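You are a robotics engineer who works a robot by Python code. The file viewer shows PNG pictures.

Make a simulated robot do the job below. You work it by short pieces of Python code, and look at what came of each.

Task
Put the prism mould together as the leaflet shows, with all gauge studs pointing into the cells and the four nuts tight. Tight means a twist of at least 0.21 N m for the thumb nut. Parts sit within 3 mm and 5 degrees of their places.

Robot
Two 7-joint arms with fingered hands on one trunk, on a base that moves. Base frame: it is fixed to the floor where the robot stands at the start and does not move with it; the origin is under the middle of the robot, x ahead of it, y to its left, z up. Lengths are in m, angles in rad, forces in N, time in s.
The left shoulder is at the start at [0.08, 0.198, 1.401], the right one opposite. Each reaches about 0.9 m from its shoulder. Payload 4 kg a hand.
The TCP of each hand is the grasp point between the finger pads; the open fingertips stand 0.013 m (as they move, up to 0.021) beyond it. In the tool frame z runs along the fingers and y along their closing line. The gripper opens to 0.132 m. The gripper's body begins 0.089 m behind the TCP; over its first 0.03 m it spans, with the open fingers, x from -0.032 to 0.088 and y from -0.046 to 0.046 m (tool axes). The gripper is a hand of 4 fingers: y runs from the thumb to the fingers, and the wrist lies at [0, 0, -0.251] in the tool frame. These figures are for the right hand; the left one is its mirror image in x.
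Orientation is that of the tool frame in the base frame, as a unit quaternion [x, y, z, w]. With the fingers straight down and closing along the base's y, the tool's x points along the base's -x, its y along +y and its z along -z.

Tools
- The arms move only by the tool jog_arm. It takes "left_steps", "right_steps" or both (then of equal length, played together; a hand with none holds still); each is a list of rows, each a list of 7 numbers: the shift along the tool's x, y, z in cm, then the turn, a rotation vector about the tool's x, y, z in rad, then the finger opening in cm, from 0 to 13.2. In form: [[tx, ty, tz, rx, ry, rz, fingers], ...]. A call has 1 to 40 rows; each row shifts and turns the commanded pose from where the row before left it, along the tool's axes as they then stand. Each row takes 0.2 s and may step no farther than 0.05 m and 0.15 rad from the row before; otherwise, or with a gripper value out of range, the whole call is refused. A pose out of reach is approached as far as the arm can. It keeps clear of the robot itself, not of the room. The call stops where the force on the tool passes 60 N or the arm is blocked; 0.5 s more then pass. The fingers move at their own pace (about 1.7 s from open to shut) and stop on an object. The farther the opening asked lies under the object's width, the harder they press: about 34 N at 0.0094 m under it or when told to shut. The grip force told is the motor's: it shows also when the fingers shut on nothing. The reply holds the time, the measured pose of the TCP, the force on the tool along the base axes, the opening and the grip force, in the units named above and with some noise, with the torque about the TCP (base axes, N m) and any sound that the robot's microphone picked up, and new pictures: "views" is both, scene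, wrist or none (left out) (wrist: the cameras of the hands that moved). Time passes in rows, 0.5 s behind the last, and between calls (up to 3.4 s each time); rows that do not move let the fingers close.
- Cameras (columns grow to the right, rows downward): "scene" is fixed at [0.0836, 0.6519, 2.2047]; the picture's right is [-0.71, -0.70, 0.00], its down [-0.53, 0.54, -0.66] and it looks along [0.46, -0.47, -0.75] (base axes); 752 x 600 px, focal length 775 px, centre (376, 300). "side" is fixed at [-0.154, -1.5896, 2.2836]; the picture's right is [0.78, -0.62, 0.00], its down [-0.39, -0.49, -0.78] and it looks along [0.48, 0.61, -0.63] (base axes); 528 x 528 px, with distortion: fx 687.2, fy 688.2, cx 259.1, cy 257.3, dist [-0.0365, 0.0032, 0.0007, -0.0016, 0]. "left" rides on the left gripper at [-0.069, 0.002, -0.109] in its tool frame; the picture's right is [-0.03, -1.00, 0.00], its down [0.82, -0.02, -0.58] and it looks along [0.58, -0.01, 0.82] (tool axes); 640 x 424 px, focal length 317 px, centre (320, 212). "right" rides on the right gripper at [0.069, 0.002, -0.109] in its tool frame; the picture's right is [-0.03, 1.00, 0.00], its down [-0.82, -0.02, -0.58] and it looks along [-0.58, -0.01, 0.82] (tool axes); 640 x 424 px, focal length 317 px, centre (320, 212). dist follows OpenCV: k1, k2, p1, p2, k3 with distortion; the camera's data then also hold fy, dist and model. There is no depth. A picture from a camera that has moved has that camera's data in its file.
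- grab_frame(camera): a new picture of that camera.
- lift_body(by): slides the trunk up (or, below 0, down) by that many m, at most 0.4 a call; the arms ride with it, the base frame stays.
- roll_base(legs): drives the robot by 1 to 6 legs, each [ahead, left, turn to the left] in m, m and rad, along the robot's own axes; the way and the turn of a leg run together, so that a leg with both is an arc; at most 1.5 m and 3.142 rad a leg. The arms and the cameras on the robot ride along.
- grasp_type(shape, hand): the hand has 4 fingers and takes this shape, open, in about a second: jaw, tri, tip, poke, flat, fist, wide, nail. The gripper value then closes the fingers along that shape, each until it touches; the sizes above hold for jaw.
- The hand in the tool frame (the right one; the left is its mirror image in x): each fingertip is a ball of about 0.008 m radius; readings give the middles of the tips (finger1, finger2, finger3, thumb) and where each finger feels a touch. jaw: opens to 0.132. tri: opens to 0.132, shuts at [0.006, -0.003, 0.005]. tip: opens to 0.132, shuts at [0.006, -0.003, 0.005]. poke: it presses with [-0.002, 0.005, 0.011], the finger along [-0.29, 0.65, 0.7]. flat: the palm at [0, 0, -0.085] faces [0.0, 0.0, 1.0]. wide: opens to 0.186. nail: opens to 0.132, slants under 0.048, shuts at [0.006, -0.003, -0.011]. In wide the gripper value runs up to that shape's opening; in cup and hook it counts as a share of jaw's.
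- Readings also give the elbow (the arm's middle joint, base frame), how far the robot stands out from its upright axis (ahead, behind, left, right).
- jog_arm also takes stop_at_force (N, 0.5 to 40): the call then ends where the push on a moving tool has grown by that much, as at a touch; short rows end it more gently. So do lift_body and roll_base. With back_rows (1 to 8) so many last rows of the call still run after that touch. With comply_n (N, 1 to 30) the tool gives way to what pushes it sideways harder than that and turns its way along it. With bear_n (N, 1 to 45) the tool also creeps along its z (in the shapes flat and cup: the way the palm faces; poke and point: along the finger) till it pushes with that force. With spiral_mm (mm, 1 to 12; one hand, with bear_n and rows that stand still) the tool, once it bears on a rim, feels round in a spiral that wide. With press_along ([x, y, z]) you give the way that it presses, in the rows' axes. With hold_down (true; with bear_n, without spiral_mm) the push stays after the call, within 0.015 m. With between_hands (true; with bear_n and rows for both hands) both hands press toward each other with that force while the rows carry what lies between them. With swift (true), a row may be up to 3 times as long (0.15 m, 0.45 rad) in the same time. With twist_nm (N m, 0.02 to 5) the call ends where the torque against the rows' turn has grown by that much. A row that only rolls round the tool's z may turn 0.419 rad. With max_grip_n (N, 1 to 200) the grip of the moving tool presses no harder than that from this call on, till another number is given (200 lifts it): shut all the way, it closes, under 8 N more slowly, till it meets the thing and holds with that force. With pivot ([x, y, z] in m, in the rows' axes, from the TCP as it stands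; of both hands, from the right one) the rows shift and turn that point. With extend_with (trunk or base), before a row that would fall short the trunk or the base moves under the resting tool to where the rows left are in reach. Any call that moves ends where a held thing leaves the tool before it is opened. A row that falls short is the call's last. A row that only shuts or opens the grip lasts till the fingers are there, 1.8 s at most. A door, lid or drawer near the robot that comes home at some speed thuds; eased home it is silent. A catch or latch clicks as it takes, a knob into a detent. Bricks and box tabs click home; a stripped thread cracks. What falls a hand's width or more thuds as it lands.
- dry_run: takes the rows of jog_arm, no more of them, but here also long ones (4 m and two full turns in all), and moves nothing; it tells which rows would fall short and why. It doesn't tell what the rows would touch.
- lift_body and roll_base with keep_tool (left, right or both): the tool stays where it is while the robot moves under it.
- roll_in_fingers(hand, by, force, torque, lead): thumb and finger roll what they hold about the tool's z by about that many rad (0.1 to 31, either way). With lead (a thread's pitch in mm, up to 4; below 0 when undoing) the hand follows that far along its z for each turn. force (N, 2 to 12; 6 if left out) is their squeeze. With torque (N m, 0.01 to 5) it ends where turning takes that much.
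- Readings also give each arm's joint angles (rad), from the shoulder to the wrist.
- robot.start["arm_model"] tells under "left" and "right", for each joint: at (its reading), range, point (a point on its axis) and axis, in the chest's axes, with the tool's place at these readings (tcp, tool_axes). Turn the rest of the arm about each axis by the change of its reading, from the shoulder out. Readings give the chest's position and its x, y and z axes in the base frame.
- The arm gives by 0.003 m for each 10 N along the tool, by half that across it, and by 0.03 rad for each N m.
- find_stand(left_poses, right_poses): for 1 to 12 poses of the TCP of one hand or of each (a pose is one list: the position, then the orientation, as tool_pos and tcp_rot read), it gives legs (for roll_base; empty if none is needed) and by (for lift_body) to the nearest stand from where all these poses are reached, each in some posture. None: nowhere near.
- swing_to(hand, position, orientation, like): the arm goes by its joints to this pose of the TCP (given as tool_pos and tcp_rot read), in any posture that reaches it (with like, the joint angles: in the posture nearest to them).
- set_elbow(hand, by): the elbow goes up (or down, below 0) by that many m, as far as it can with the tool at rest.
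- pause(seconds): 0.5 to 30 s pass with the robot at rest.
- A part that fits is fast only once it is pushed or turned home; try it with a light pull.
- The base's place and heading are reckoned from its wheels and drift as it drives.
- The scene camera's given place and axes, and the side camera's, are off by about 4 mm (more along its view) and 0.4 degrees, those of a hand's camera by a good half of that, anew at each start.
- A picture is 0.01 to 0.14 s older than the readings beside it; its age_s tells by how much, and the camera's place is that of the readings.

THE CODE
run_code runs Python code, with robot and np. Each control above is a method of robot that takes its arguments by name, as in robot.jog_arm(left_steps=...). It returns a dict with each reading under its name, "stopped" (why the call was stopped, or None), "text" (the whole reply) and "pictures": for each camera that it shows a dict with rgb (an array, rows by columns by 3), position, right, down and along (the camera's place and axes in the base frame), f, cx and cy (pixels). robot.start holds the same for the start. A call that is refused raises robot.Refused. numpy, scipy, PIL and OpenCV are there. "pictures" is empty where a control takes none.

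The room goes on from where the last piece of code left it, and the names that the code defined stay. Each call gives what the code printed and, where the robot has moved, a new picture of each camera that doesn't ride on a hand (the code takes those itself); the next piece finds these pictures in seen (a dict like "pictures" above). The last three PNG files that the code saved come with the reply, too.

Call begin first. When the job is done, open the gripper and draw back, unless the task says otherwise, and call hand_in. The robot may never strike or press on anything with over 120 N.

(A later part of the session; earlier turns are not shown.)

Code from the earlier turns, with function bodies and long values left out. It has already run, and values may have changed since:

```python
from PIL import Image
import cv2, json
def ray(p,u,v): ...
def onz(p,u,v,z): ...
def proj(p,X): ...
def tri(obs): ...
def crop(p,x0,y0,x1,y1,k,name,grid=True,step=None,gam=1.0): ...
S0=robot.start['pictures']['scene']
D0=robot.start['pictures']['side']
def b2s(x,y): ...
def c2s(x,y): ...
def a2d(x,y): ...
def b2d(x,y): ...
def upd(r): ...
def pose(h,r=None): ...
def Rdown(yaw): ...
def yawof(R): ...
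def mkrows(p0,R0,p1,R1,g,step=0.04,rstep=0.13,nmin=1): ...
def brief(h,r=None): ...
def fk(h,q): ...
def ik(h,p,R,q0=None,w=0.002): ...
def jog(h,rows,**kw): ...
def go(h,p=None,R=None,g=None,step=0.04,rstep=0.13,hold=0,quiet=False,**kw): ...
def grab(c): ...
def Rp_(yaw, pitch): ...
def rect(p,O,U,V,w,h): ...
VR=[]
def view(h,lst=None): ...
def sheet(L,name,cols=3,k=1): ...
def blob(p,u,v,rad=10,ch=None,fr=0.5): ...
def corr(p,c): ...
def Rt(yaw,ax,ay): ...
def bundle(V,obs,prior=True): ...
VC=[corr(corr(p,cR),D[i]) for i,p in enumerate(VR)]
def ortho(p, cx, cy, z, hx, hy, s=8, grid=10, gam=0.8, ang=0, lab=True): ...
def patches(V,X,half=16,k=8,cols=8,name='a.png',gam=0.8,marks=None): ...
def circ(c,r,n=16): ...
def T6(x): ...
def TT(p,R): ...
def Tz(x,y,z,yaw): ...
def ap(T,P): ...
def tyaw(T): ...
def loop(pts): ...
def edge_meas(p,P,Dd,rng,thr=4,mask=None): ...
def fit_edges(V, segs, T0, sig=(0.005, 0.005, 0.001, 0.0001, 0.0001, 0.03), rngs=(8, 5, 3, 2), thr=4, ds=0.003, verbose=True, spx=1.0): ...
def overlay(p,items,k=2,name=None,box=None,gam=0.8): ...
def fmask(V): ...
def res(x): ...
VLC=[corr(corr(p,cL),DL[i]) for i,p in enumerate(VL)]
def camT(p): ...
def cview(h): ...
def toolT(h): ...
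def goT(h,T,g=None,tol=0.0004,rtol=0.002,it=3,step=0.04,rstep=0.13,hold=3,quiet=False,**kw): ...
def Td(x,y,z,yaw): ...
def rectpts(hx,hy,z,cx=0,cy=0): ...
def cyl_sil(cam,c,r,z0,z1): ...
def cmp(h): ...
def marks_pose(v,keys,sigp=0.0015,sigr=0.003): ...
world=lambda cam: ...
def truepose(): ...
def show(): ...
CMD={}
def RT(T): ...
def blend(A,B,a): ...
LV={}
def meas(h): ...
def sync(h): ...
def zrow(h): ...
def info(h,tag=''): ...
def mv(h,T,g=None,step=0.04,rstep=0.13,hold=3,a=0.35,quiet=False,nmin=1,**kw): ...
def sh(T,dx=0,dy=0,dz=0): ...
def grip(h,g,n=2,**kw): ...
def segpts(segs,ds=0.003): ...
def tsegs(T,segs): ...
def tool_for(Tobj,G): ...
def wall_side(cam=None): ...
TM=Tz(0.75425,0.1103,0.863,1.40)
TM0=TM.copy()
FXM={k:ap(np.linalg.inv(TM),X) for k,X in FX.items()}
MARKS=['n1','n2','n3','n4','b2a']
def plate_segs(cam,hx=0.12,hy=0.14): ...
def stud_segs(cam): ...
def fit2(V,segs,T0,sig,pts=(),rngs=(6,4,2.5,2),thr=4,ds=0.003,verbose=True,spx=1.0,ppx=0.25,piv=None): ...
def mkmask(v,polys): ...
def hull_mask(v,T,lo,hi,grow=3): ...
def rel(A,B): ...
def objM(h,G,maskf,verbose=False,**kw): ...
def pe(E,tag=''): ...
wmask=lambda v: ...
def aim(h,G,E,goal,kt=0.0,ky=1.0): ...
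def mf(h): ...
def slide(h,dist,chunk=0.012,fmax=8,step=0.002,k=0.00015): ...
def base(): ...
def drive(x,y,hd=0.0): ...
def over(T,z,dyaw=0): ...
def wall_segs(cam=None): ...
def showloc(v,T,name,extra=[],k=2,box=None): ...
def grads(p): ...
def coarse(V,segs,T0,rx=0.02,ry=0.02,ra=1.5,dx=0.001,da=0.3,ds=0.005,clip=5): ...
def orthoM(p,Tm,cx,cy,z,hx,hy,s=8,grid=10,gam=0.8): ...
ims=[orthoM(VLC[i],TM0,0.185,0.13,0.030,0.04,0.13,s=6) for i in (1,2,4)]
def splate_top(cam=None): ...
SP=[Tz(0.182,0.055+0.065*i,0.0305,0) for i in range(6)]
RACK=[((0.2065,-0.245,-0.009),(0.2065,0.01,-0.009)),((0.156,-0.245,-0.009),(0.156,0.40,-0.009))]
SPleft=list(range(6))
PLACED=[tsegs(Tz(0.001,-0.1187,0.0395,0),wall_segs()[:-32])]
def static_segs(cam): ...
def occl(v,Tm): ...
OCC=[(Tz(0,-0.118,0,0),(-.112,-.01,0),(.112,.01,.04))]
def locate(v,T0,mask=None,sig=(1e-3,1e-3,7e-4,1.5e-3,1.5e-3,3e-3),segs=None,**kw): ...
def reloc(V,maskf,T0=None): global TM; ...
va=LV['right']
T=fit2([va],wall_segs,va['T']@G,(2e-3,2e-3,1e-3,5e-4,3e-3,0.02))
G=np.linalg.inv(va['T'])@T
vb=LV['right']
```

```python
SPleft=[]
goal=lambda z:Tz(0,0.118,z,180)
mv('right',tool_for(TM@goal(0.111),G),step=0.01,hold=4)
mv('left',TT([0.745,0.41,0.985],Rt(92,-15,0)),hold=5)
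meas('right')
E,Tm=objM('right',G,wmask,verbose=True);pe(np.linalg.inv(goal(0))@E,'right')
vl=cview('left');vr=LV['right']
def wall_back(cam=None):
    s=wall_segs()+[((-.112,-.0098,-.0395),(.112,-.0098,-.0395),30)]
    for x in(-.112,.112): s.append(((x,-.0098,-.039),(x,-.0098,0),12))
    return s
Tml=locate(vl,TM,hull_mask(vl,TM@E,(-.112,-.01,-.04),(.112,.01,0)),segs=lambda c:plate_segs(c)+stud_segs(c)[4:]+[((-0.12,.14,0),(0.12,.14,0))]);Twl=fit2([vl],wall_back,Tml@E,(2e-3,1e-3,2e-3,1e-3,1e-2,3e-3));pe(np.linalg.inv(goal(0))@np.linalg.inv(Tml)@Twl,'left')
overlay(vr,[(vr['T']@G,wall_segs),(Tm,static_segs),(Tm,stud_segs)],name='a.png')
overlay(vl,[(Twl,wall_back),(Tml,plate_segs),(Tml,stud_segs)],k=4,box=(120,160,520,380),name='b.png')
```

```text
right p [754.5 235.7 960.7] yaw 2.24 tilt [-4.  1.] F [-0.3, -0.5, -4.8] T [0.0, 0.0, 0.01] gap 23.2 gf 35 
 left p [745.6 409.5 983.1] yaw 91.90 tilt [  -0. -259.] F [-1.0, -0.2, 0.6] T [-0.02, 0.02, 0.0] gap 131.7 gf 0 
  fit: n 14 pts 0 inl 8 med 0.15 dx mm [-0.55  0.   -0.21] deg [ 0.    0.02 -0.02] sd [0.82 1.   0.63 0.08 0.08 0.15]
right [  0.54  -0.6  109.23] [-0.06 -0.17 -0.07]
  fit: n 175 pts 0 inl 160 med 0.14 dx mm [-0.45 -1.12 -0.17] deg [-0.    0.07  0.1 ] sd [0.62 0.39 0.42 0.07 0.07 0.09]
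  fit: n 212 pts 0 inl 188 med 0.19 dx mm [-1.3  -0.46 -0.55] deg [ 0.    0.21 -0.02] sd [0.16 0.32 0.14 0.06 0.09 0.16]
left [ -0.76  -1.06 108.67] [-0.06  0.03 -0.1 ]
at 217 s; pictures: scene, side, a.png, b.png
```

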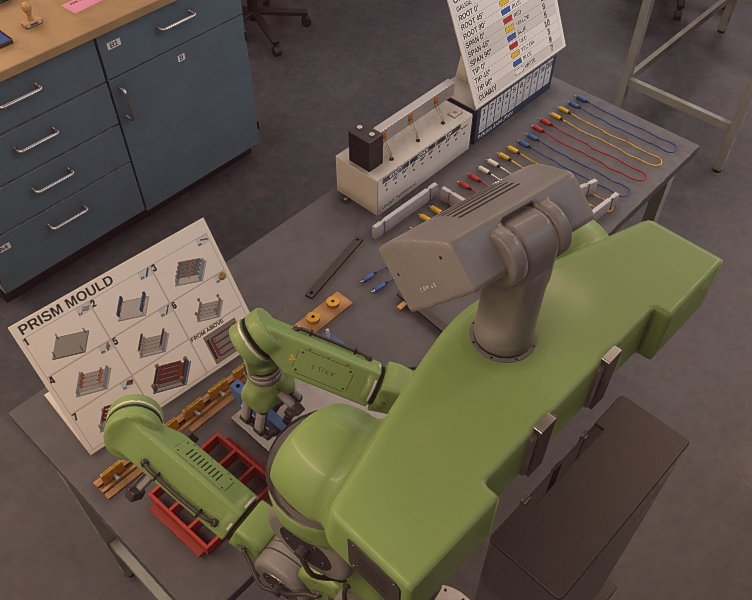

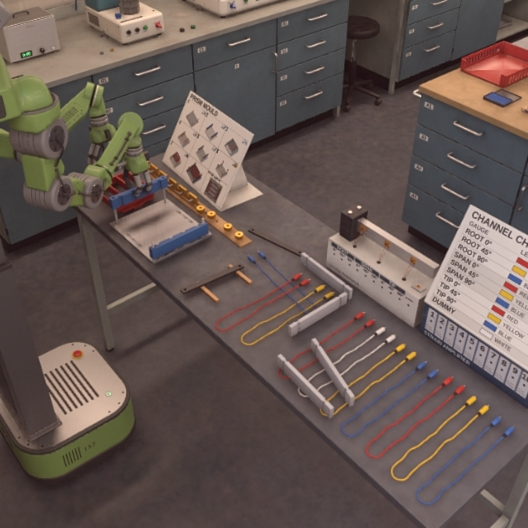

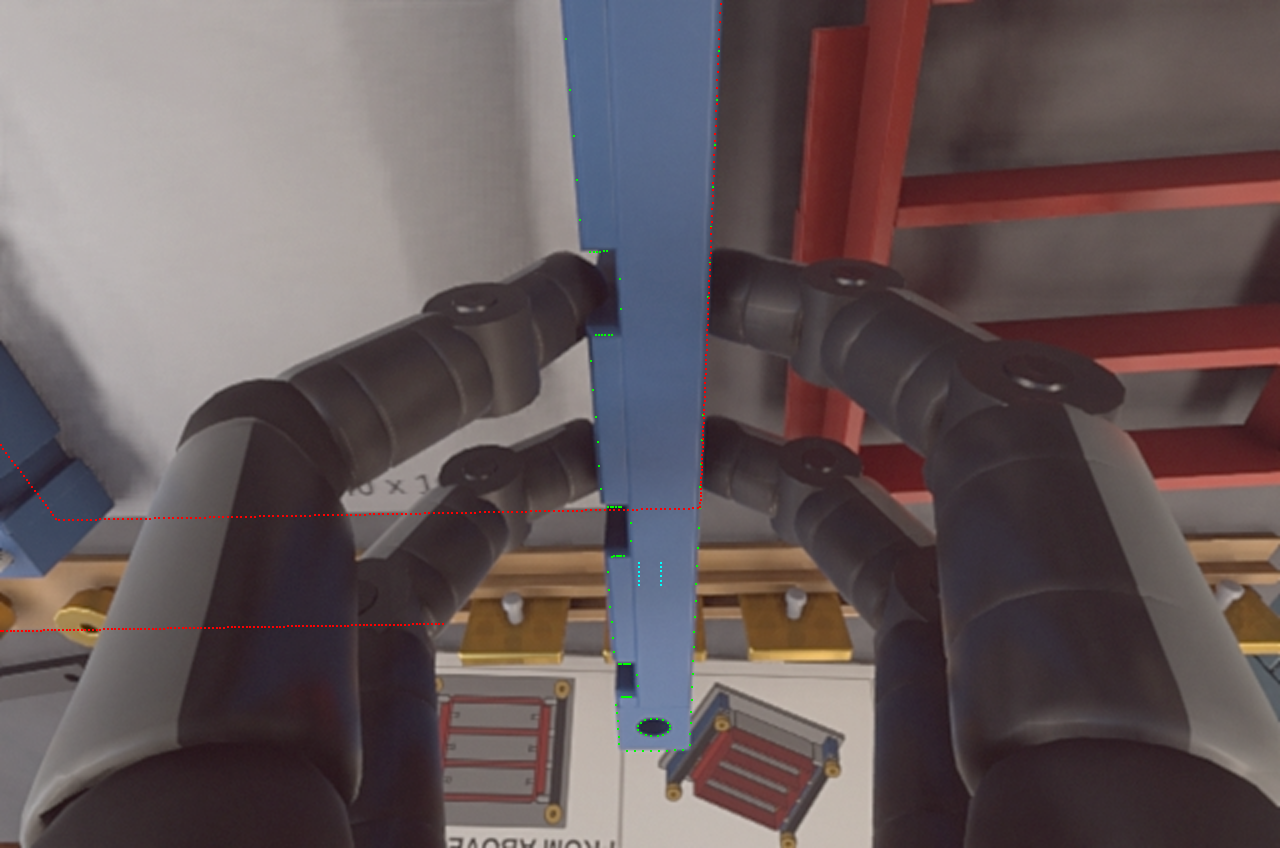

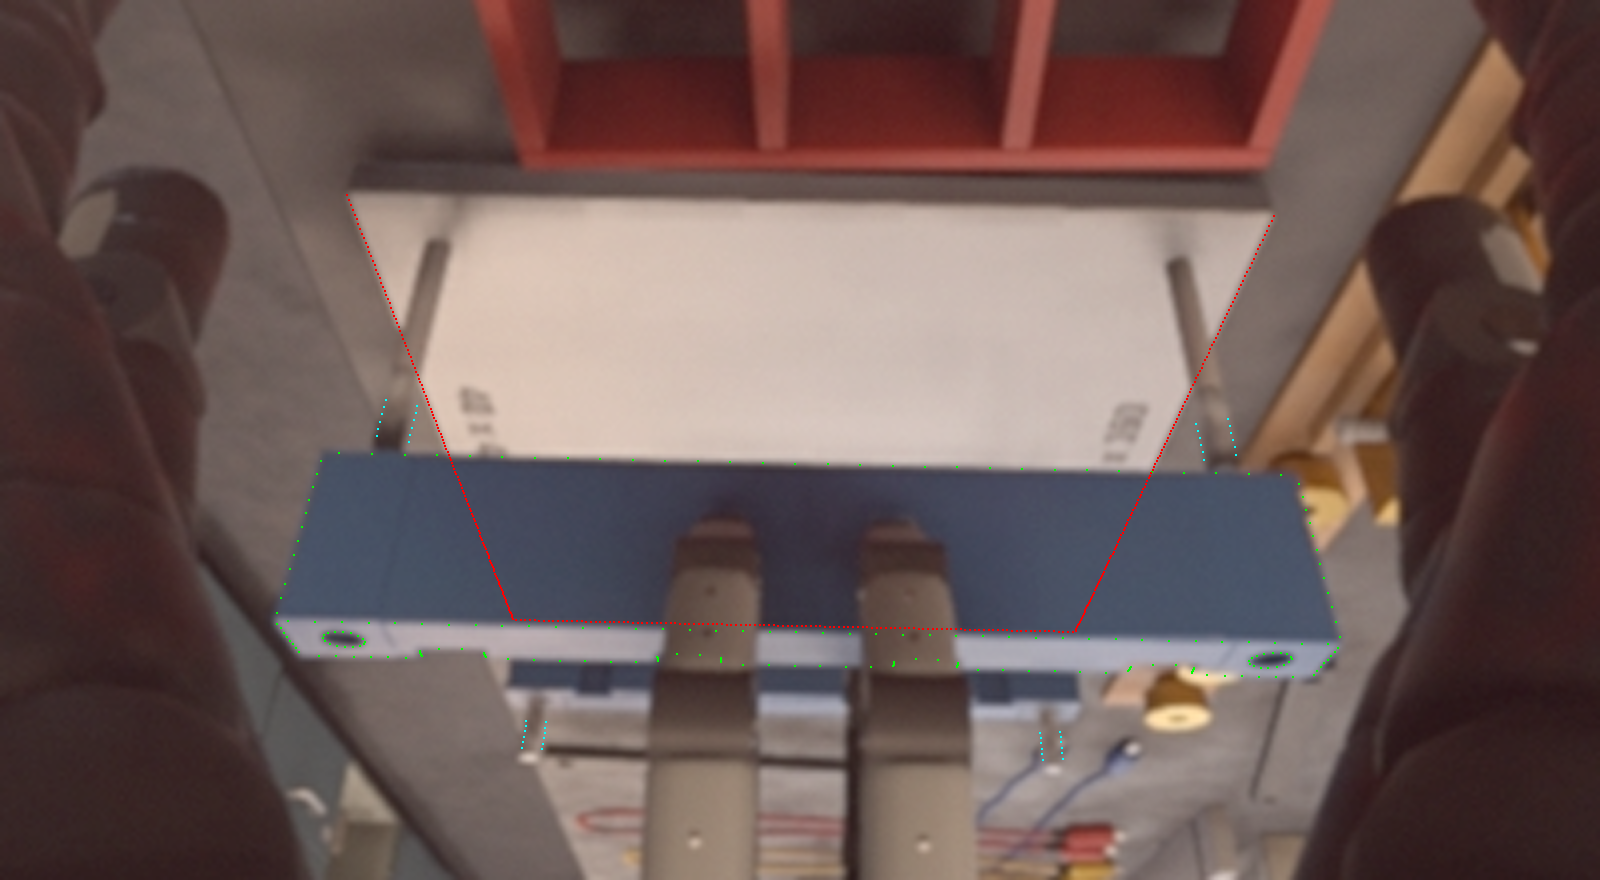

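```python
mv('right',sh(CMD['right'],-0.0008,-0.0008,-0.005),step=0.0025,a=0,stop_at_force=4)
def leftcheck(E0):
    vl=cview('left')
    Tml=locate(vl,TM,hull_mask(vl,TM@E0,(-.112,-.01,-.04),(.112,.01,0)),segs=lambda c:plate_segs(c)+stud_segs(c)[4:]+[((-0.12,.14,0),(0.12,.14,0))],verbose=False);Twl=fit2([vl],wall_back,Tml@E0,(2e-3,2e-3,2e-3,1e-3,1e-2,3e-3),verbose=False);pe(np.linalg.inv(Tml)@Twl@Tz(0,0,0,180),'left')
    overlay(vl,[(Twl,wall_back),(Tml,plate_segs),(Tml,stud_segs)],k=4,box=(120,160,520,380),name='b.png')
leftcheck(goal(0.104))
r=mv('right',sh(CMD['right'],0,0,-0.013),step=0.002,a=0,stop_at_force=6);print(mf('right'))
leftcheck(np.linalg.inv(TM)@LV['right']['T']@G)
```

```text
right p [754.  235.1 955.2] yaw 2.25 tilt [-4. -1.] F [0.1, 0.3, -4.6] T [-0.02, 0.03, -0.01] gap 23.2 gf 34 
left [  0.47 119.05 104.69] [-0.   -0.07 -0.05]
 right p [754.8 235.1 942.9] yaw 2.23 tilt [-4. -0.] F [0.1, -0.6, -4.1] T [0.0, -0.03, 0.03] gap 23.2 gf 34 
[-0.21  0.27 -4.33]
left [  0.1  117.89  91.02] [-0.01 -0.1  -0.12]
at 220 s; pictures: scene, side, b.png
```

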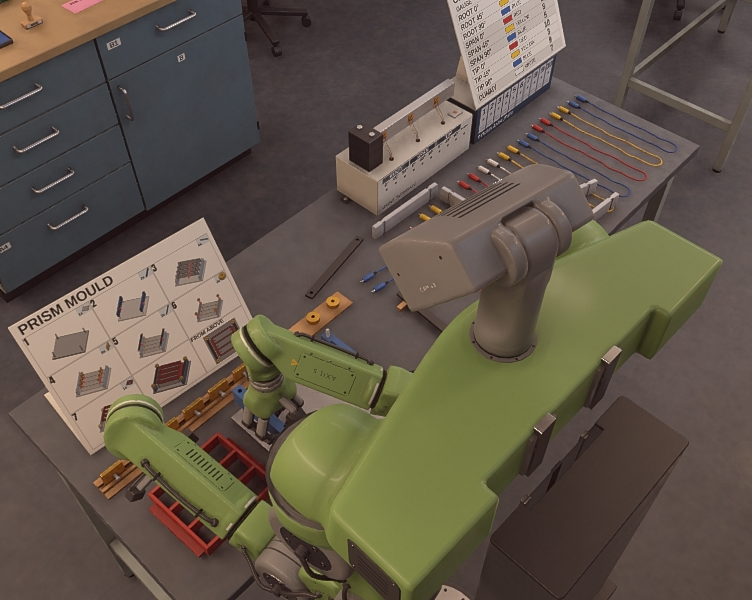

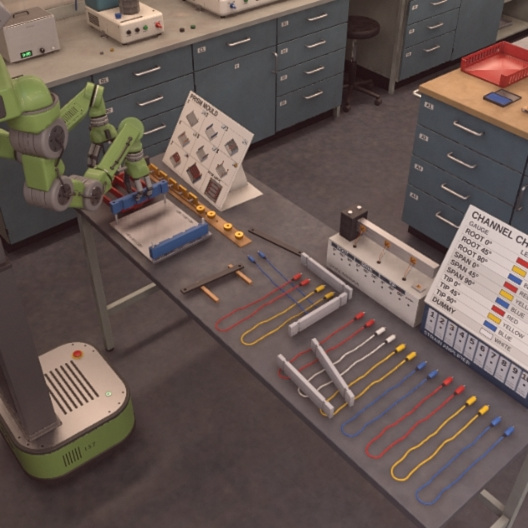

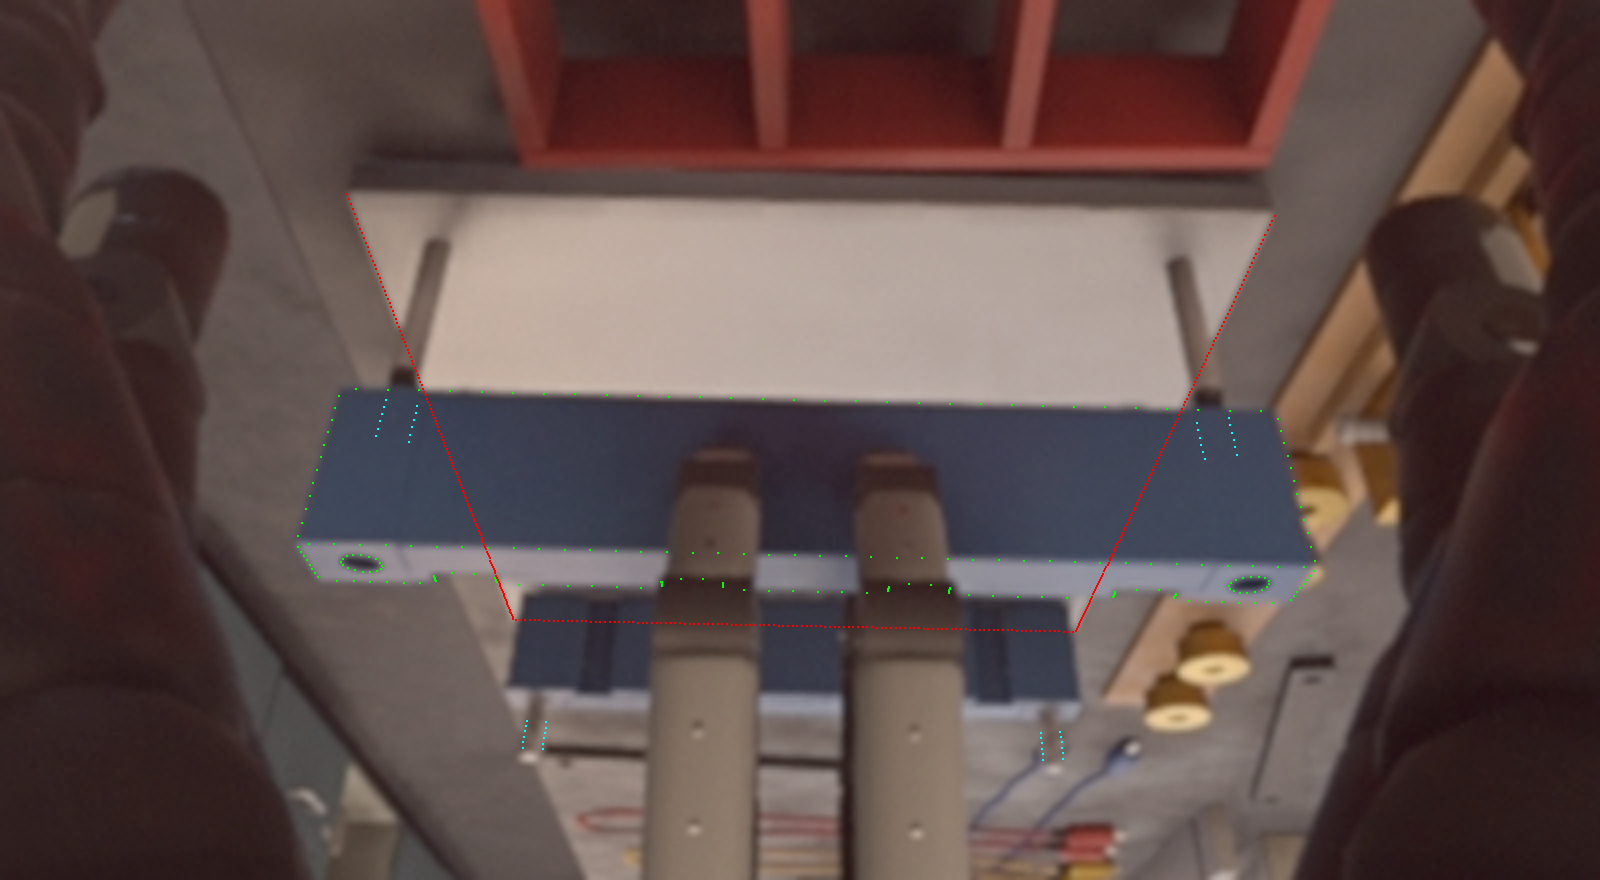

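```python
st=slide('right',0.055,fmax=7)
mv('right',sh(CMD['right'],0,0.0005,-0.002),a=0,hold=4);print(mf('right'))
leftcheck(goal(0.040))
```

```text
right p [753.5 235.3 930.5] yaw 2.25 tilt [-4. -0.] F [-0.6, -0.8, -4.2] T [-0.02, -0.03, 0.02] gap 23.2 gf 34 
 right p [754.7 234.9 918.7] yaw 2.20 tilt [-5.  0.] F [0.8, 0.4, -4.5] T [0.03, 0.01, 0.03] gap 23.2 gf 34 
 right p [753.4 235.8 907.1] yaw 2.22 tilt [-5. -1.] F [-0.8, -0.4, -4.9] T [0.0, -0.04, 0.03] gap 23.2 gf 34 
 right p [754.1 235.5 893.9] yaw 2.22 tilt [-5. -1.] F [1.1, 0.1, -4.3] T [-0.03, -0.02, 0.0] gap 23.2 gf 34 
  >> stopped in row 5 (right hand): the force on the tool changed by as much as was asked; the commanded pose now lies on the row's line, as far along as the tool got
 right p [754.7 235.6 892.2] yaw 2.22 tilt [-3. -1.] F [0.0, 0.1, -2.4] T [0.0, -0.03, -0.02] gap 23.3 gf 34 stopped in row 5 (right hand): the force on the tool changed by as much as was asked; the commanded pose now lies on the row's line, as far along as the tool got
 right p [754.6 236.  891.9] yaw 2.22 tilt [-2. -0.] F [0.3, -1.4, 2.8] T [-0.05, -0.04, -0.03] gap 23.5 gf 34 
[ 0.51 -1.34  2.79]
left [  0.58 118.11  40.62] [ 0.   -0.21 -0.01]
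at 232 s; pictures: scene, side, b.png
```

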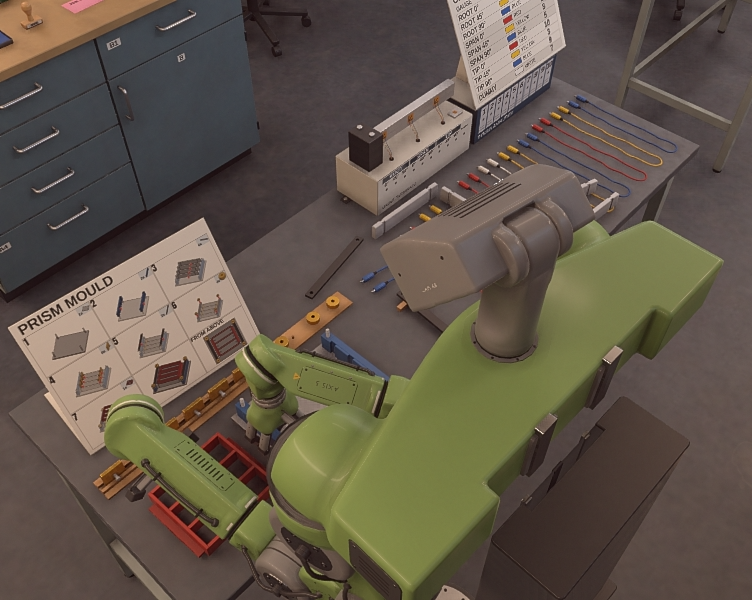

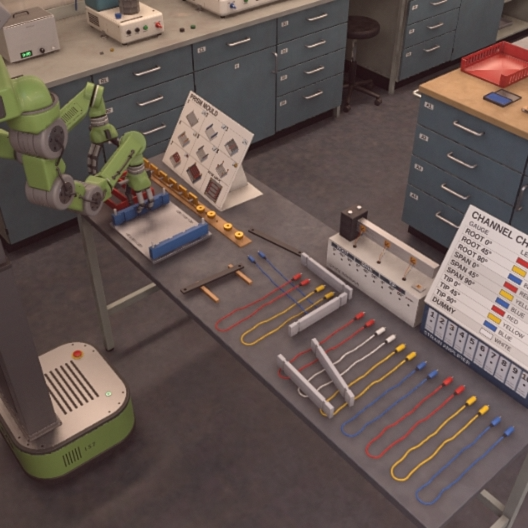

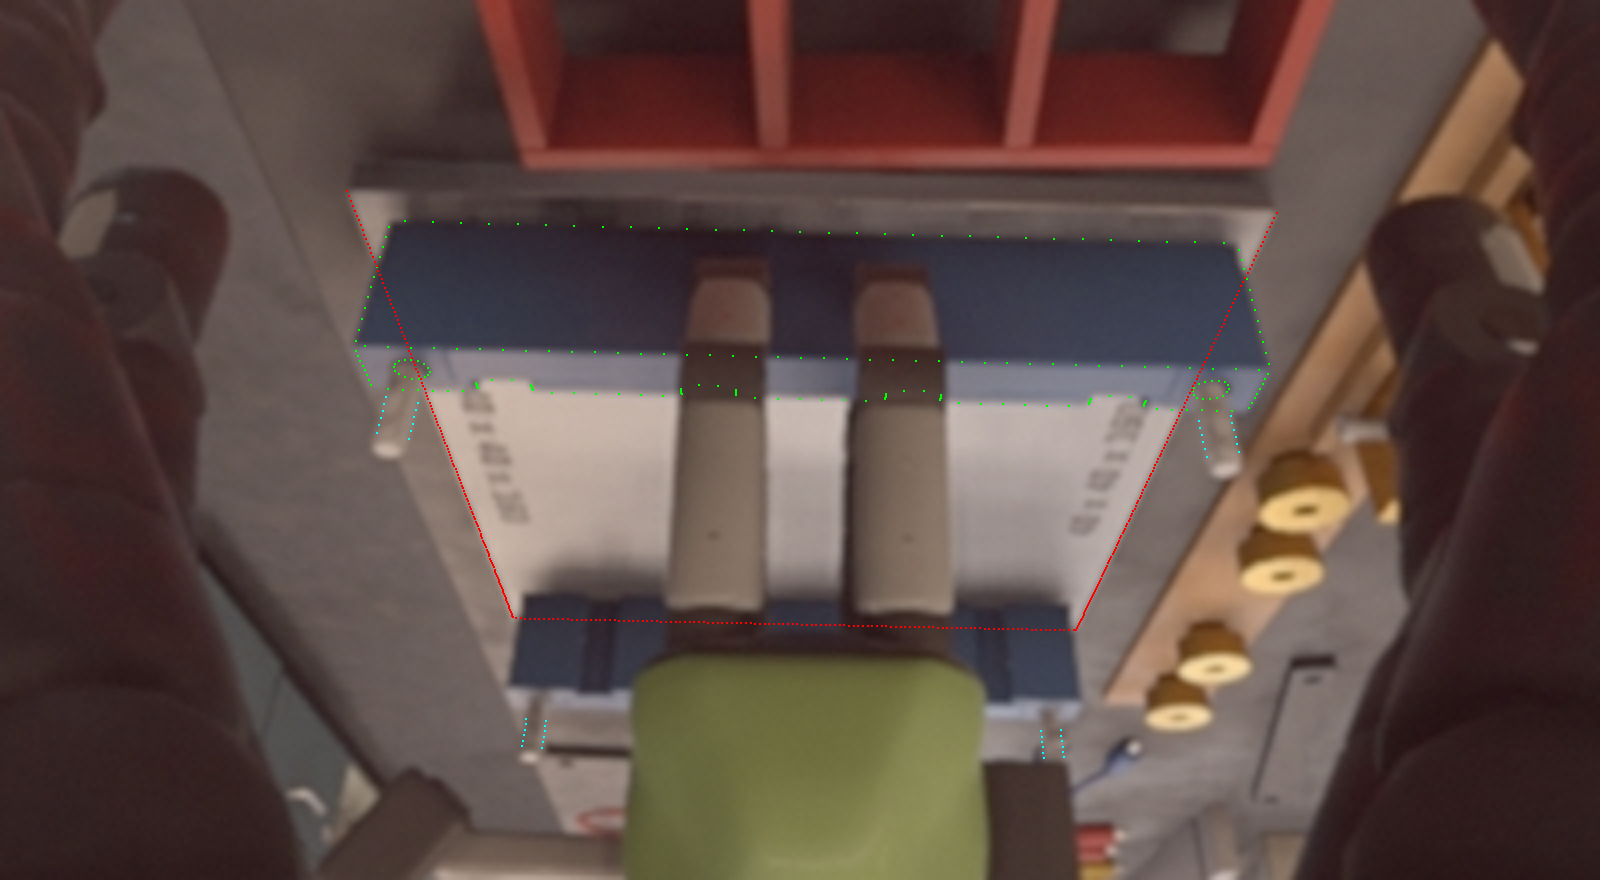

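```python
grip('right',0.045,n=2)
mv('right',sh(CMD['right'],dz=0.10),step=0.02)
mv('left',Td(0.72,0.46,1.06,100))
VS=[]
for p,y in [((0.72,0.12,1.05),0),((0.76,0.07,1.04),90),((0.76,0.02,1.05),90),((0.76,0.15,1.05),-90),((0.76,0.10,1.02),-90)]:
    mv('right',Td(*p,y),g=0.132,hold=5);VS.append(LV['right'])
OCC=[(Tz(0,-0.118,0,0),(-.112,-.01,0),(.112,.01,.04)),(Tz(0,0.118,0,0),(-.112,-.01,0),(.112,.01,.04))]
A=np.stack([p['rgb'].astype(np.float32) for p in VR]);FMASK_open=mkmask(None,[[(0,424),(0,300),(20,220),(55,175),(58,150),(100,125),(145,125),(152,160),(140,205),(180,210),(182,245),(168,310),(205,424)],[(640,424),(640,180),(595,165),(595,130),(545,112),(497,120),(497,160),(520,198),(472,200),(472,240),(490,280),(458,424)]])
WL=[Tz(0.001,-0.1187,0.0395,0),Tz(0.0005,0.118,0.0395,180)]
VSC=[]
for v in VS:
    Tm=locate(v,TM,FMASK_open);w=dict(v,mask=FMASK_open);C=TM@np.linalg.inv(Tm)
    w['position']=ap(C,v['position'])
    for k in('right','down','along'):w[k]=C[:3,:3]@v[k]
    VSC.append(w)
for i in range(2):
    T=fit2(VSC,wall_segs,TM@WL[i],(2e-3,2e-3,2e-3,1e-4,1e-4,0.01),rngs=(3,2));WL[i]=np.linalg.inv(TM)@T;pe(WL[i])
sheet([overlay(w,[(TM,plate_segs),(TM@WL[0],wall_segs),(TM@WL[1],wall_segs),(TM,stud_segs)],k=1.5) for w in VSC],'a.png',cols=2)
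```

```text
grip right p [755.  235.8 892.5] yaw 2.23 tilt [-4. -0.] F [-0.2, -0.8, 0.5] T [-0.03, -0.01, 0.01] gap 45.2 gf 0 
 right p [753.5 234.9 991. ] yaw 2.19 tilt [-6. -0.] F [1.5, 0.4, 0.3] T [-0.03, 0.01, -0.03] gap 45.5 gf 0 
 left p [ 721.4  460.3 1057.5] yaw 100.05 tilt [1. 1.] F [-0.3, -0.2, -1.0] T [-0.01, 0.04, 0.0] gap 131.7 gf 0 
 right p [ 723.2  121.7 1049.7] yaw -0.04 tilt [2. 4.] F [0.1, 0.5, -0.6] T [0.02, 0.03, -0.01] gap 131.9 gf 0 
 right p [ 757.3   68.3 1039.4] yaw 90.15 tilt [5. 1.] F [0.2, 0.1, -0.6] T [0.01, 0.0, -0.01] gap 131.9 gf 0 
 right p [ 758.3   19.8 1048.5] yaw 90.14 tilt [5. 1.] F [0.5, 0.3, -0.1] T [0.0, 0.01, 0.02] gap 131.9 gf 0 
  >> right hand out of reach, approached as far as the arm can: row 19 (row 19: joint 3, 7 at its end (1 is at the shoulder); short by 0.003 m and 0.087 rad)
 right p [ 760.7  115.4 1047.5] yaw -137.99 tilt [-1. -5.] F [0.3, 0.7, -0.6] T [0.01, 0.0, 0.01] gap 131.9 gf 0 
Traceback (most recent call last):
  File "code37", line 7, in <module>
    mv('right',Td(*p,y),g=0.132,hold=5);VS.append(LV['right'])
    ~~^^^^^^^^^^^^^^^^^^^^^^^^^^^^^^^^^
  File "code19", line 25, in mv
    if 'out of reach' in r['text']: raise RuntimeError('out of reach')
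                                    ^^^^^^^^^^^^^^^^^^^^^^^^^^^^^^^^^^
RuntimeError: out of reach
at 248 s; pictures: scene, side
```

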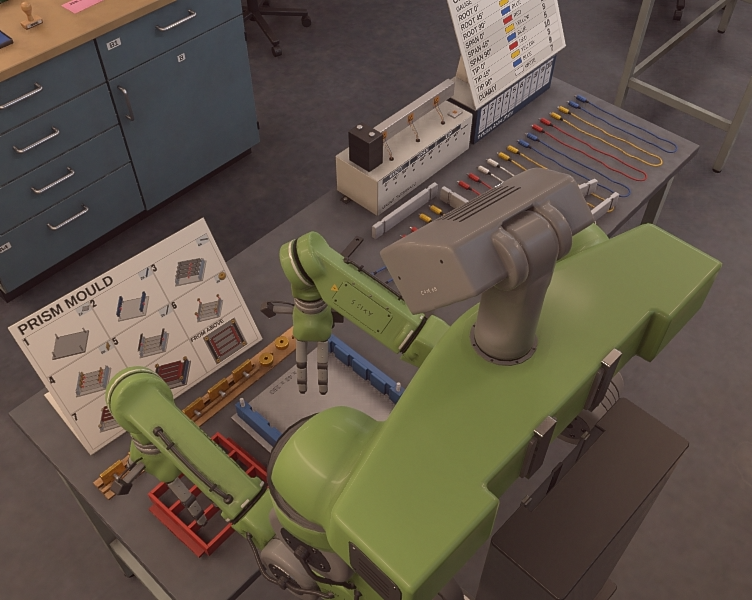

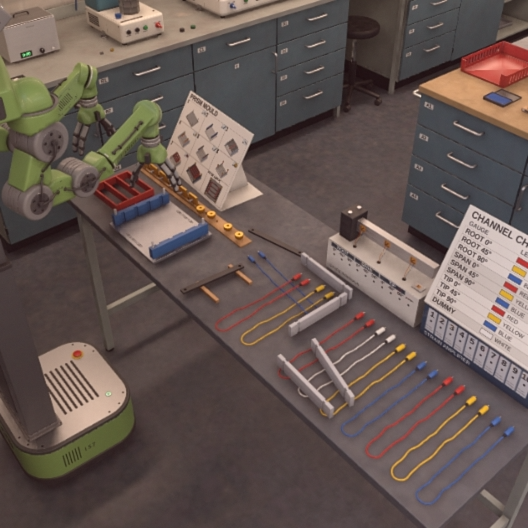

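```python
def uyaw(h,T):
    y=yawof(RT(T));lo=-125 if h=='right' else -45
    return (y-lo)%360+lo
def mvy(h,T,**kw):
    C=CMD[h];a,b=uyaw(h,C),uyaw(h,T)
    if abs(a-b)>120:
        n=3;Ts=[Td(*(C[:3,3]+(T[:3,3]-C[:3,3])*i/n),a+(b-a)*i/n) for i in range(1,n)]+[T];return mv(h,Ts,**kw)
    return mv(h,T,**kw)
mv('right',Td(0.76,0.12,1.04,150))
for p,y in [((0.76,0.18,1.05),-88),((0.76,0.11,1.02),-88)]:
    mvy('right',Td(*p,y),g=0.132,hold=5);VS.append(LV['right'])
OCC=[(Tz(0,-0.118,0,0),(-.112,-.01,0),(.112,.01,.04)),(Tz(0,0.118,0,0),(-.112,-.01,0),(.112,.01,.04))]
FMASK_open=mkmask(None,[[(0,424),(0,300),(20,220),(55,175),(58,150),(100,125),(145,125),(152,160),(140,205),(180,210),(182,245),(168,310),(205,424)],[(640,424),(640,180),(595,165),(595,130),(545,112),(497,120),(497,160),(520,198),(472,200),(472,240),(490,280),(458,424)]])
WL=[Tz(0.001,-0.1187,0.0395,0),Tz(0.0005,0.118,0.0395,180)]
def recam(v,Tm,Tref,mask=None):
    w=dict(v,mask=mask);C=Tref@np.linalg.inv(Tm);w['position']=ap(C,v['position'])
    for k in('right','down','along'):w[k]=C[:3,:3]@v[k]
    return w
VSC=[recam(v,locate(v,TM,FMASK_open),TM,FMASK_open) for v in VS]
for i in range(2):
    T=fit2(VSC,wall_segs,TM@WL[i],(2e-3,2e-3,2e-3,1e-4,1e-4,0.01),rngs=(3,2));WL[i]=np.linalg.inv(TM)@T;pe(WL[i])
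sheet([overlay(w,[(TM,plate_segs),(TM@WL[0],wall_segs),(TM@WL[1],wall_segs),(TM,stud_segs)],k=1.5) for w in VSC],'a.png',cols=2)
```

```text
right p [ 758.7  120.5 1041. ] yaw 149.59 tilt [1. 5.] F [0.2, -0.1, -0.3] T [-0.03, 0.01, -0.01] gap 131.9 gf 0 
 right p [ 760.9  180.4 1050.3] yaw -88.17 tilt [ 1. -1.] F [-0.3, 0.7, -0.1] T [0.0, 0.0, -0.01] gap 131.9 gf 0 
 right p [ 759.4  111.3 1018.4] yaw -88.24 tilt [0. 2.] F [0.2, 0.2, -1.0] T [0.02, 0.02, 0.01] gap 131.9 gf 0 
  fit: n 148 pts 4 inl 133 med 0.11 dx mm [-0.27  0.72  0.1 ] deg [-0.   -0.03  0.14] sd [0.51 0.59 0.53 0.07 0.07 0.07]
  fit: n 175 pts 1 inl 173 med 0.06 dx mm [-0.81 -0.77 -0.12] deg [-0.    0.04  0.22] sd [0.43 0.42 0.19 0.07 0.07 0.06]
  fit: n 187 pts 2 inl 182 med 0.11 dx mm [-1.13 -0.12 -0.88] deg [0.   0.05 0.24] sd [0.45 0.41 0.22 0.07 0.07 0.06]
  fit: n 184 pts 3 inl 176 med 0.15 dx mm [-0.44 -1.32 -1.26] deg [-0.12 -0.07  0.2 ] sd [0.44 0.51 0.24 0.06 0.07 0.05]
  fit: n 128 pts 1 inl 128 med 0.10 dx mm [-0.82 -0.27 -1.2 ] deg [0.04 0.01 0.06] sd [0.41 0.41 0.18 0.07 0.07 0.08]
  fit: n 676 pts 0 inl 587 med 0.29 dx mm [-0.76  0.15  1.83] deg [ 0.   -0.    0.02] sd [0.06 0.06 0.1  0.01 0.01 0.05]
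 [   0.24 -118.55   41.33] [ 0.   -0.    0.02]
  fit: n 586 pts 0 inl 464 med 0.33 dx mm [-0.35 -0.75  1.41] deg [-0.   -0.   -0.03] sd [0.06 0.08 0.13 0.01 0.01 0.06]
 [  0.85 118.75  40.91] [  0.    -0.   179.97]
at 260 s; pictures: scene, side, a.png
```

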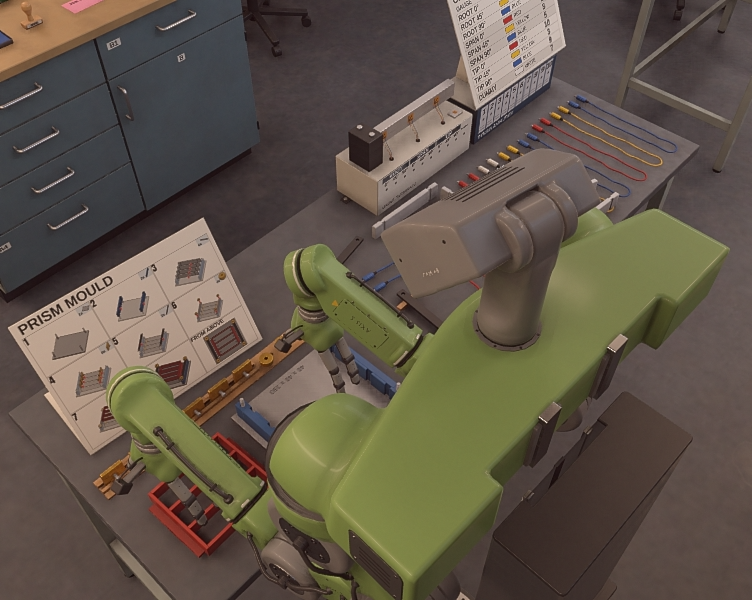

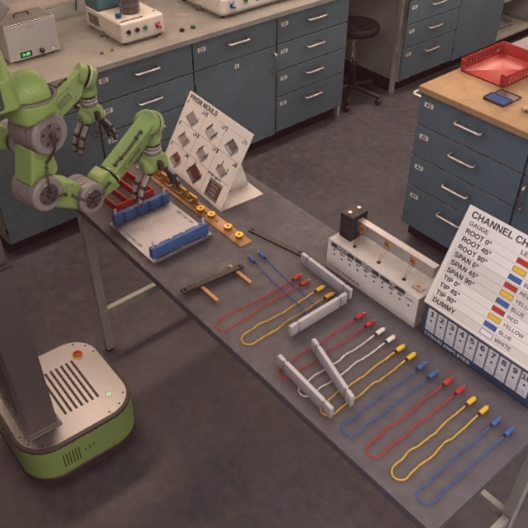

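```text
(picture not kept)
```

```python
WL=[Tz(0.0003,-0.11855,0.0405,0),Tz(0.0008,0.11875,0.0405,180)]
def relbase(dx,dy,z,yaw):
    b=base();c,s=np.cos(b[2]),np.sin(b[2]);return Td(b[0]+c*dx-s*dy,b[1]+s*dx+c*dy,z,yaw+np.degrees(b[2]))
mvy('right',relbase(0.46,-0.17,1.04,0),g=0.09)
drive(0.36,-0.30)
VD=[]
mv('right',Td(0.86,-0.55,1.03,0),hold=5);VD.append(LV['right'])
mv('right',Td(0.90,-0.52,1.03,-60),hold=5);VD.append(LV['right'])
mv('right',Td(0.90,-0.50,1.04,-100),hold=5);VD.append(LV['right'])
mvy('right',Td(0.92,-0.52,1.02,80),hold=5);VD.append(LV['right'])
sheet([crop(v,0,0,640,424,1.5,None) for v in VD],'a.png',cols=2)
```

```text
right p [ 759.5   40.  1041.2] yaw 0.15 tilt [-4.  5.] F [-0.6, -0.6, 0.6] T [0.01, -0.03, -0.01] gap 88.3 gf 0 
drive [ 0.3625 -0.3106  0.011 ] None []
 right p [ 821.  -479.6 1040.8] yaw -0.27 tilt [-4.  4.] F [-0.2, 0.0, -0.3] T [0.0, 0.04, 0.01] gap 88.3 gf 0 
 left p [ 784.7  -61.  1059.6] yaw 99.76 tilt [1. 1.] F [0.3, 0.1, -0.2] T [0.01, 0.0, -0.01] gap 131.7 gf 0 
 right p [ 861.5 -550.5 1030.4] yaw -0.28 tilt [-3.  3.] F [0.0, -0.8, -0.5] T [0.0, -0.01, 0.01] gap 88.3 gf 0 
 right p [ 899.  -520.6 1029.9] yaw -60.00 tilt [-2.  1.] F [-0.1, 0.2, 0.9] T [0.0, 0.02, -0.01] gap 88.3 gf 0 
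 right p [ 898.6 -502.4 1040.2] yaw -99.90 tilt [ 3. -1.] F [0.6, -0.1, 0.5] T [-0.01, 0.02, 0.01] gap 88.3 gf 0 
 right p [ 919.8 -519.2 1021.2] yaw 80.22 tilt [-1.  2.] F [0.3, 0.7, 0.3] T [0.0, -0.02, 0.01] gap 88.3 gf 0
at 283 s; pictures: scene, side, a.png
```

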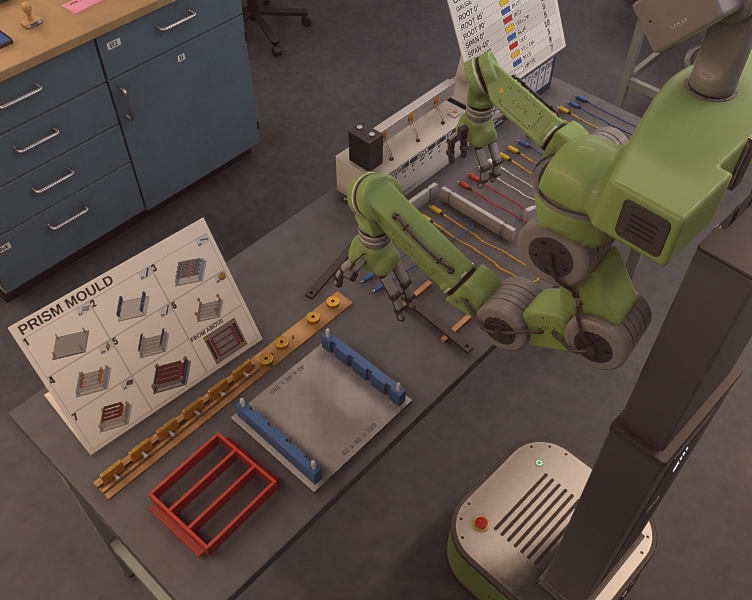

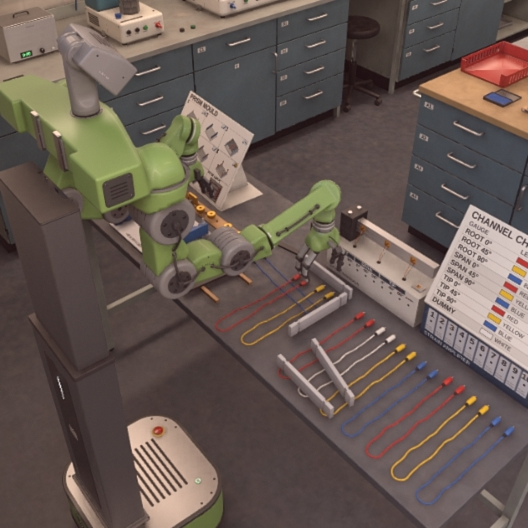

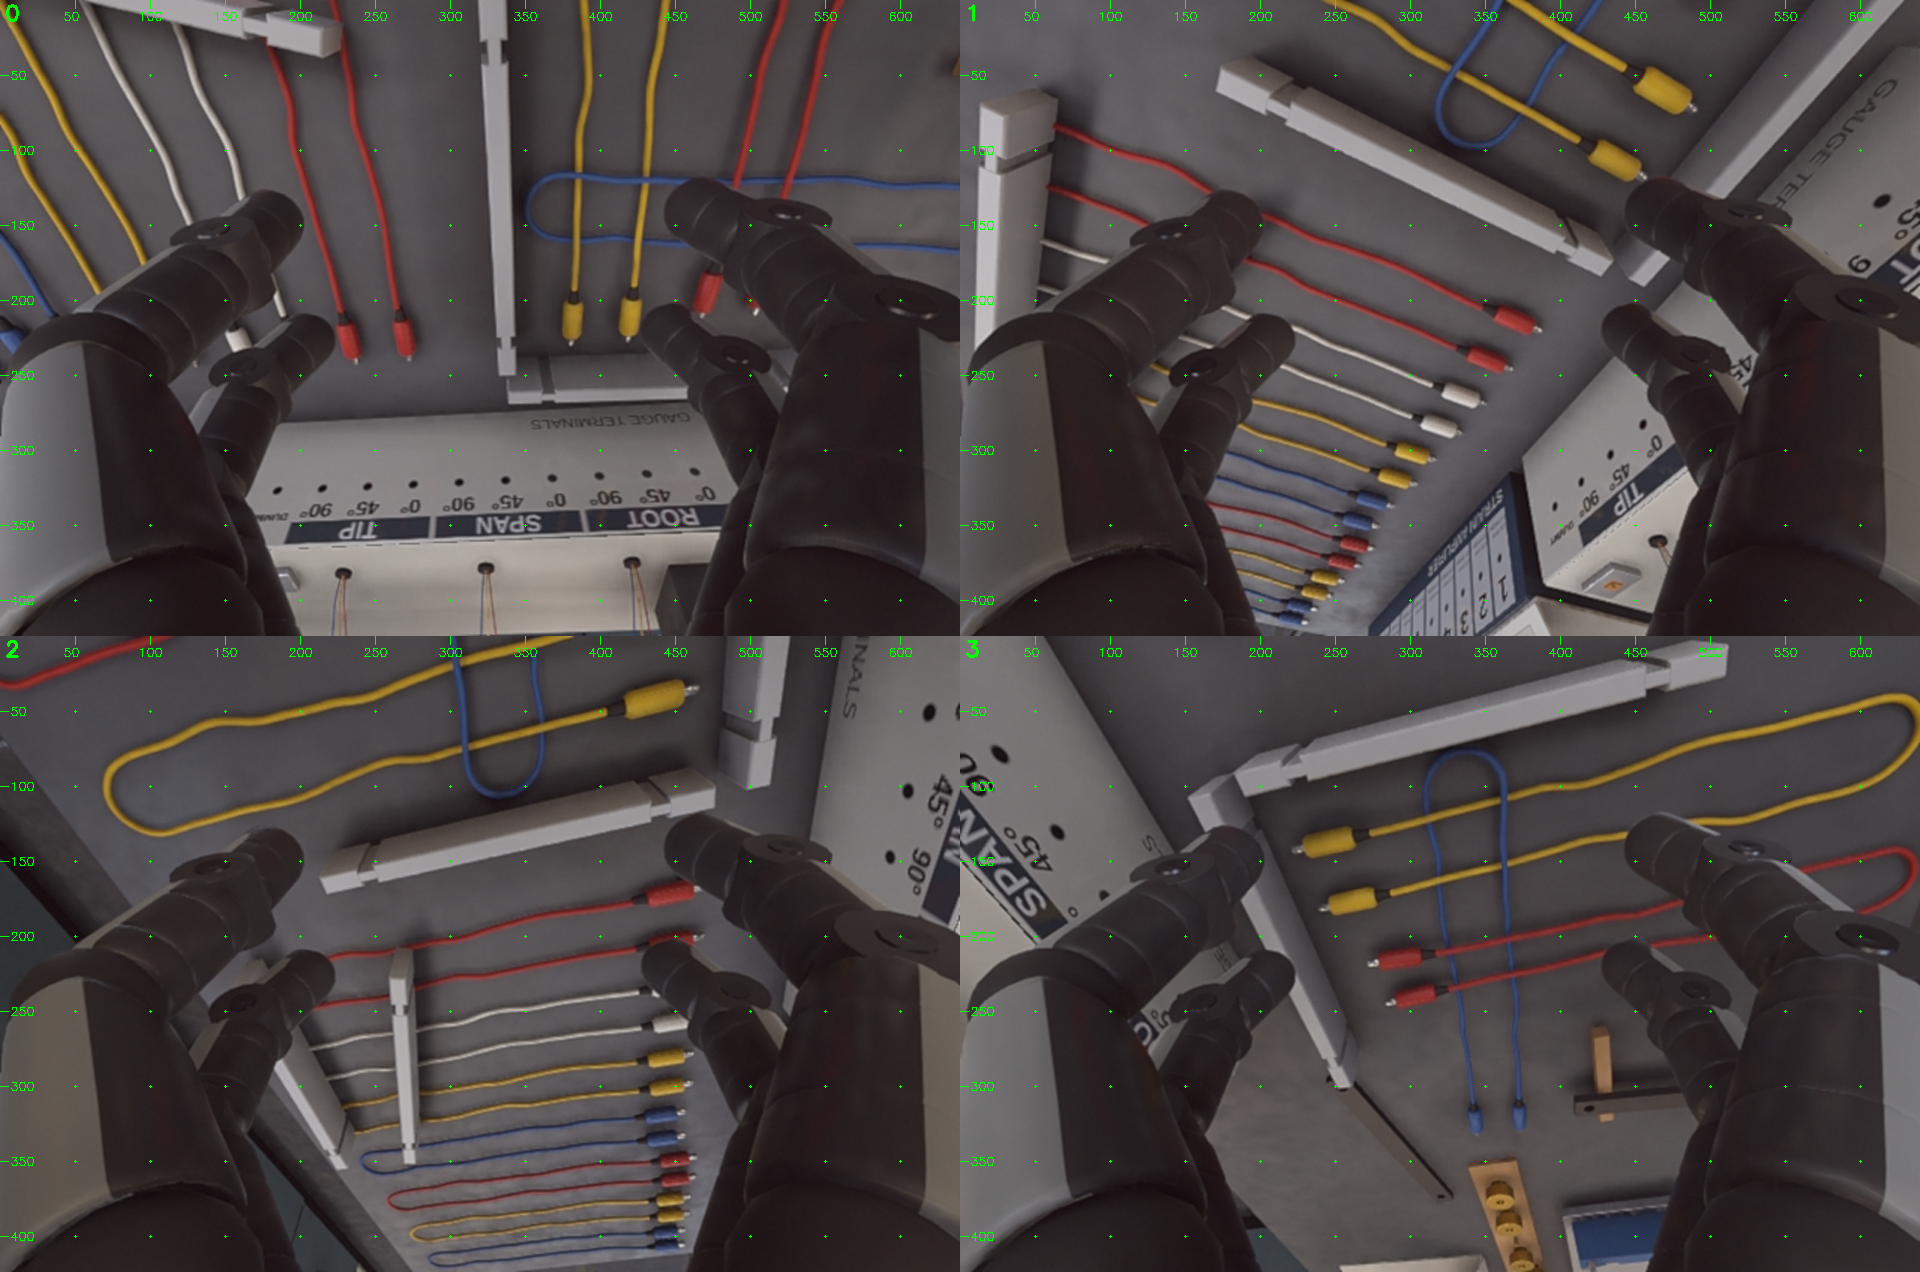

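```python
A,e=tri([(VD[1],171,47+7),(VD[2],214,165),(VD[3],511,13)]);B,e2=tri([(VD[0],337,249),(VD[1],434,179),(VD[2],475,109),(VD[3],187,98)]);print(A,e,B,e2)
ims=[ortho(v,0.900,-0.552,0.890,0.125,0.022,s=7,ang=1.0,lab=False) for v in VD]
Image.fromarray(np.hstack(ims)).save('a.png')
for nm,(a,b) in {'box front top L':((351.5/4+290,485/4+60),(220+437/4,230+35/4)),'box front top R':((728/4+290,215/4+60),(220+803/4,230+275/4))}.items(): print(nm,tri([(S0,*a),(D0,*b)])[0])
print('box bottom',onz(VD[0],200,281,0.85),onz(VD[0],460,268,0.85),'top edge',tri([(VD[0],300,363),(VD[1],500,343)]))
print('d1',onz(VD[0],340,265,0.89),onz(VD[3],256,299,0.89),onz(VD[2],506,100,0.89))
```

```text
[ 0.7909 -0.5467  0.8867] [8.417154946650615e-05, 9.616665965520287e-05, 9.769150890196015e-05] [ 1.0169 -0.5389  0.8898] [0.0011276895879001494, 0.0031676403531085712, 0.0017516565549423643, 0.001164227979389526]
box front top L [ 1.0907 -0.39    0.9715]
box front top R [ 1.1008 -0.7576  0.9751]
box bottom [ 1.1003 -0.7159  0.85  ] [ 1.0894 -0.3834  0.85  ] top edge (array([ 1.0607, -0.5772,  0.9995]), [0.012130014526205943, 0.012130014526205886])
d1 [ 1.0387 -0.5367  0.89  ] [ 1.0363 -0.3157  0.89  ] [ 1.0401 -0.5382  0.89  ]
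at 283 s; pictures: a.png
```

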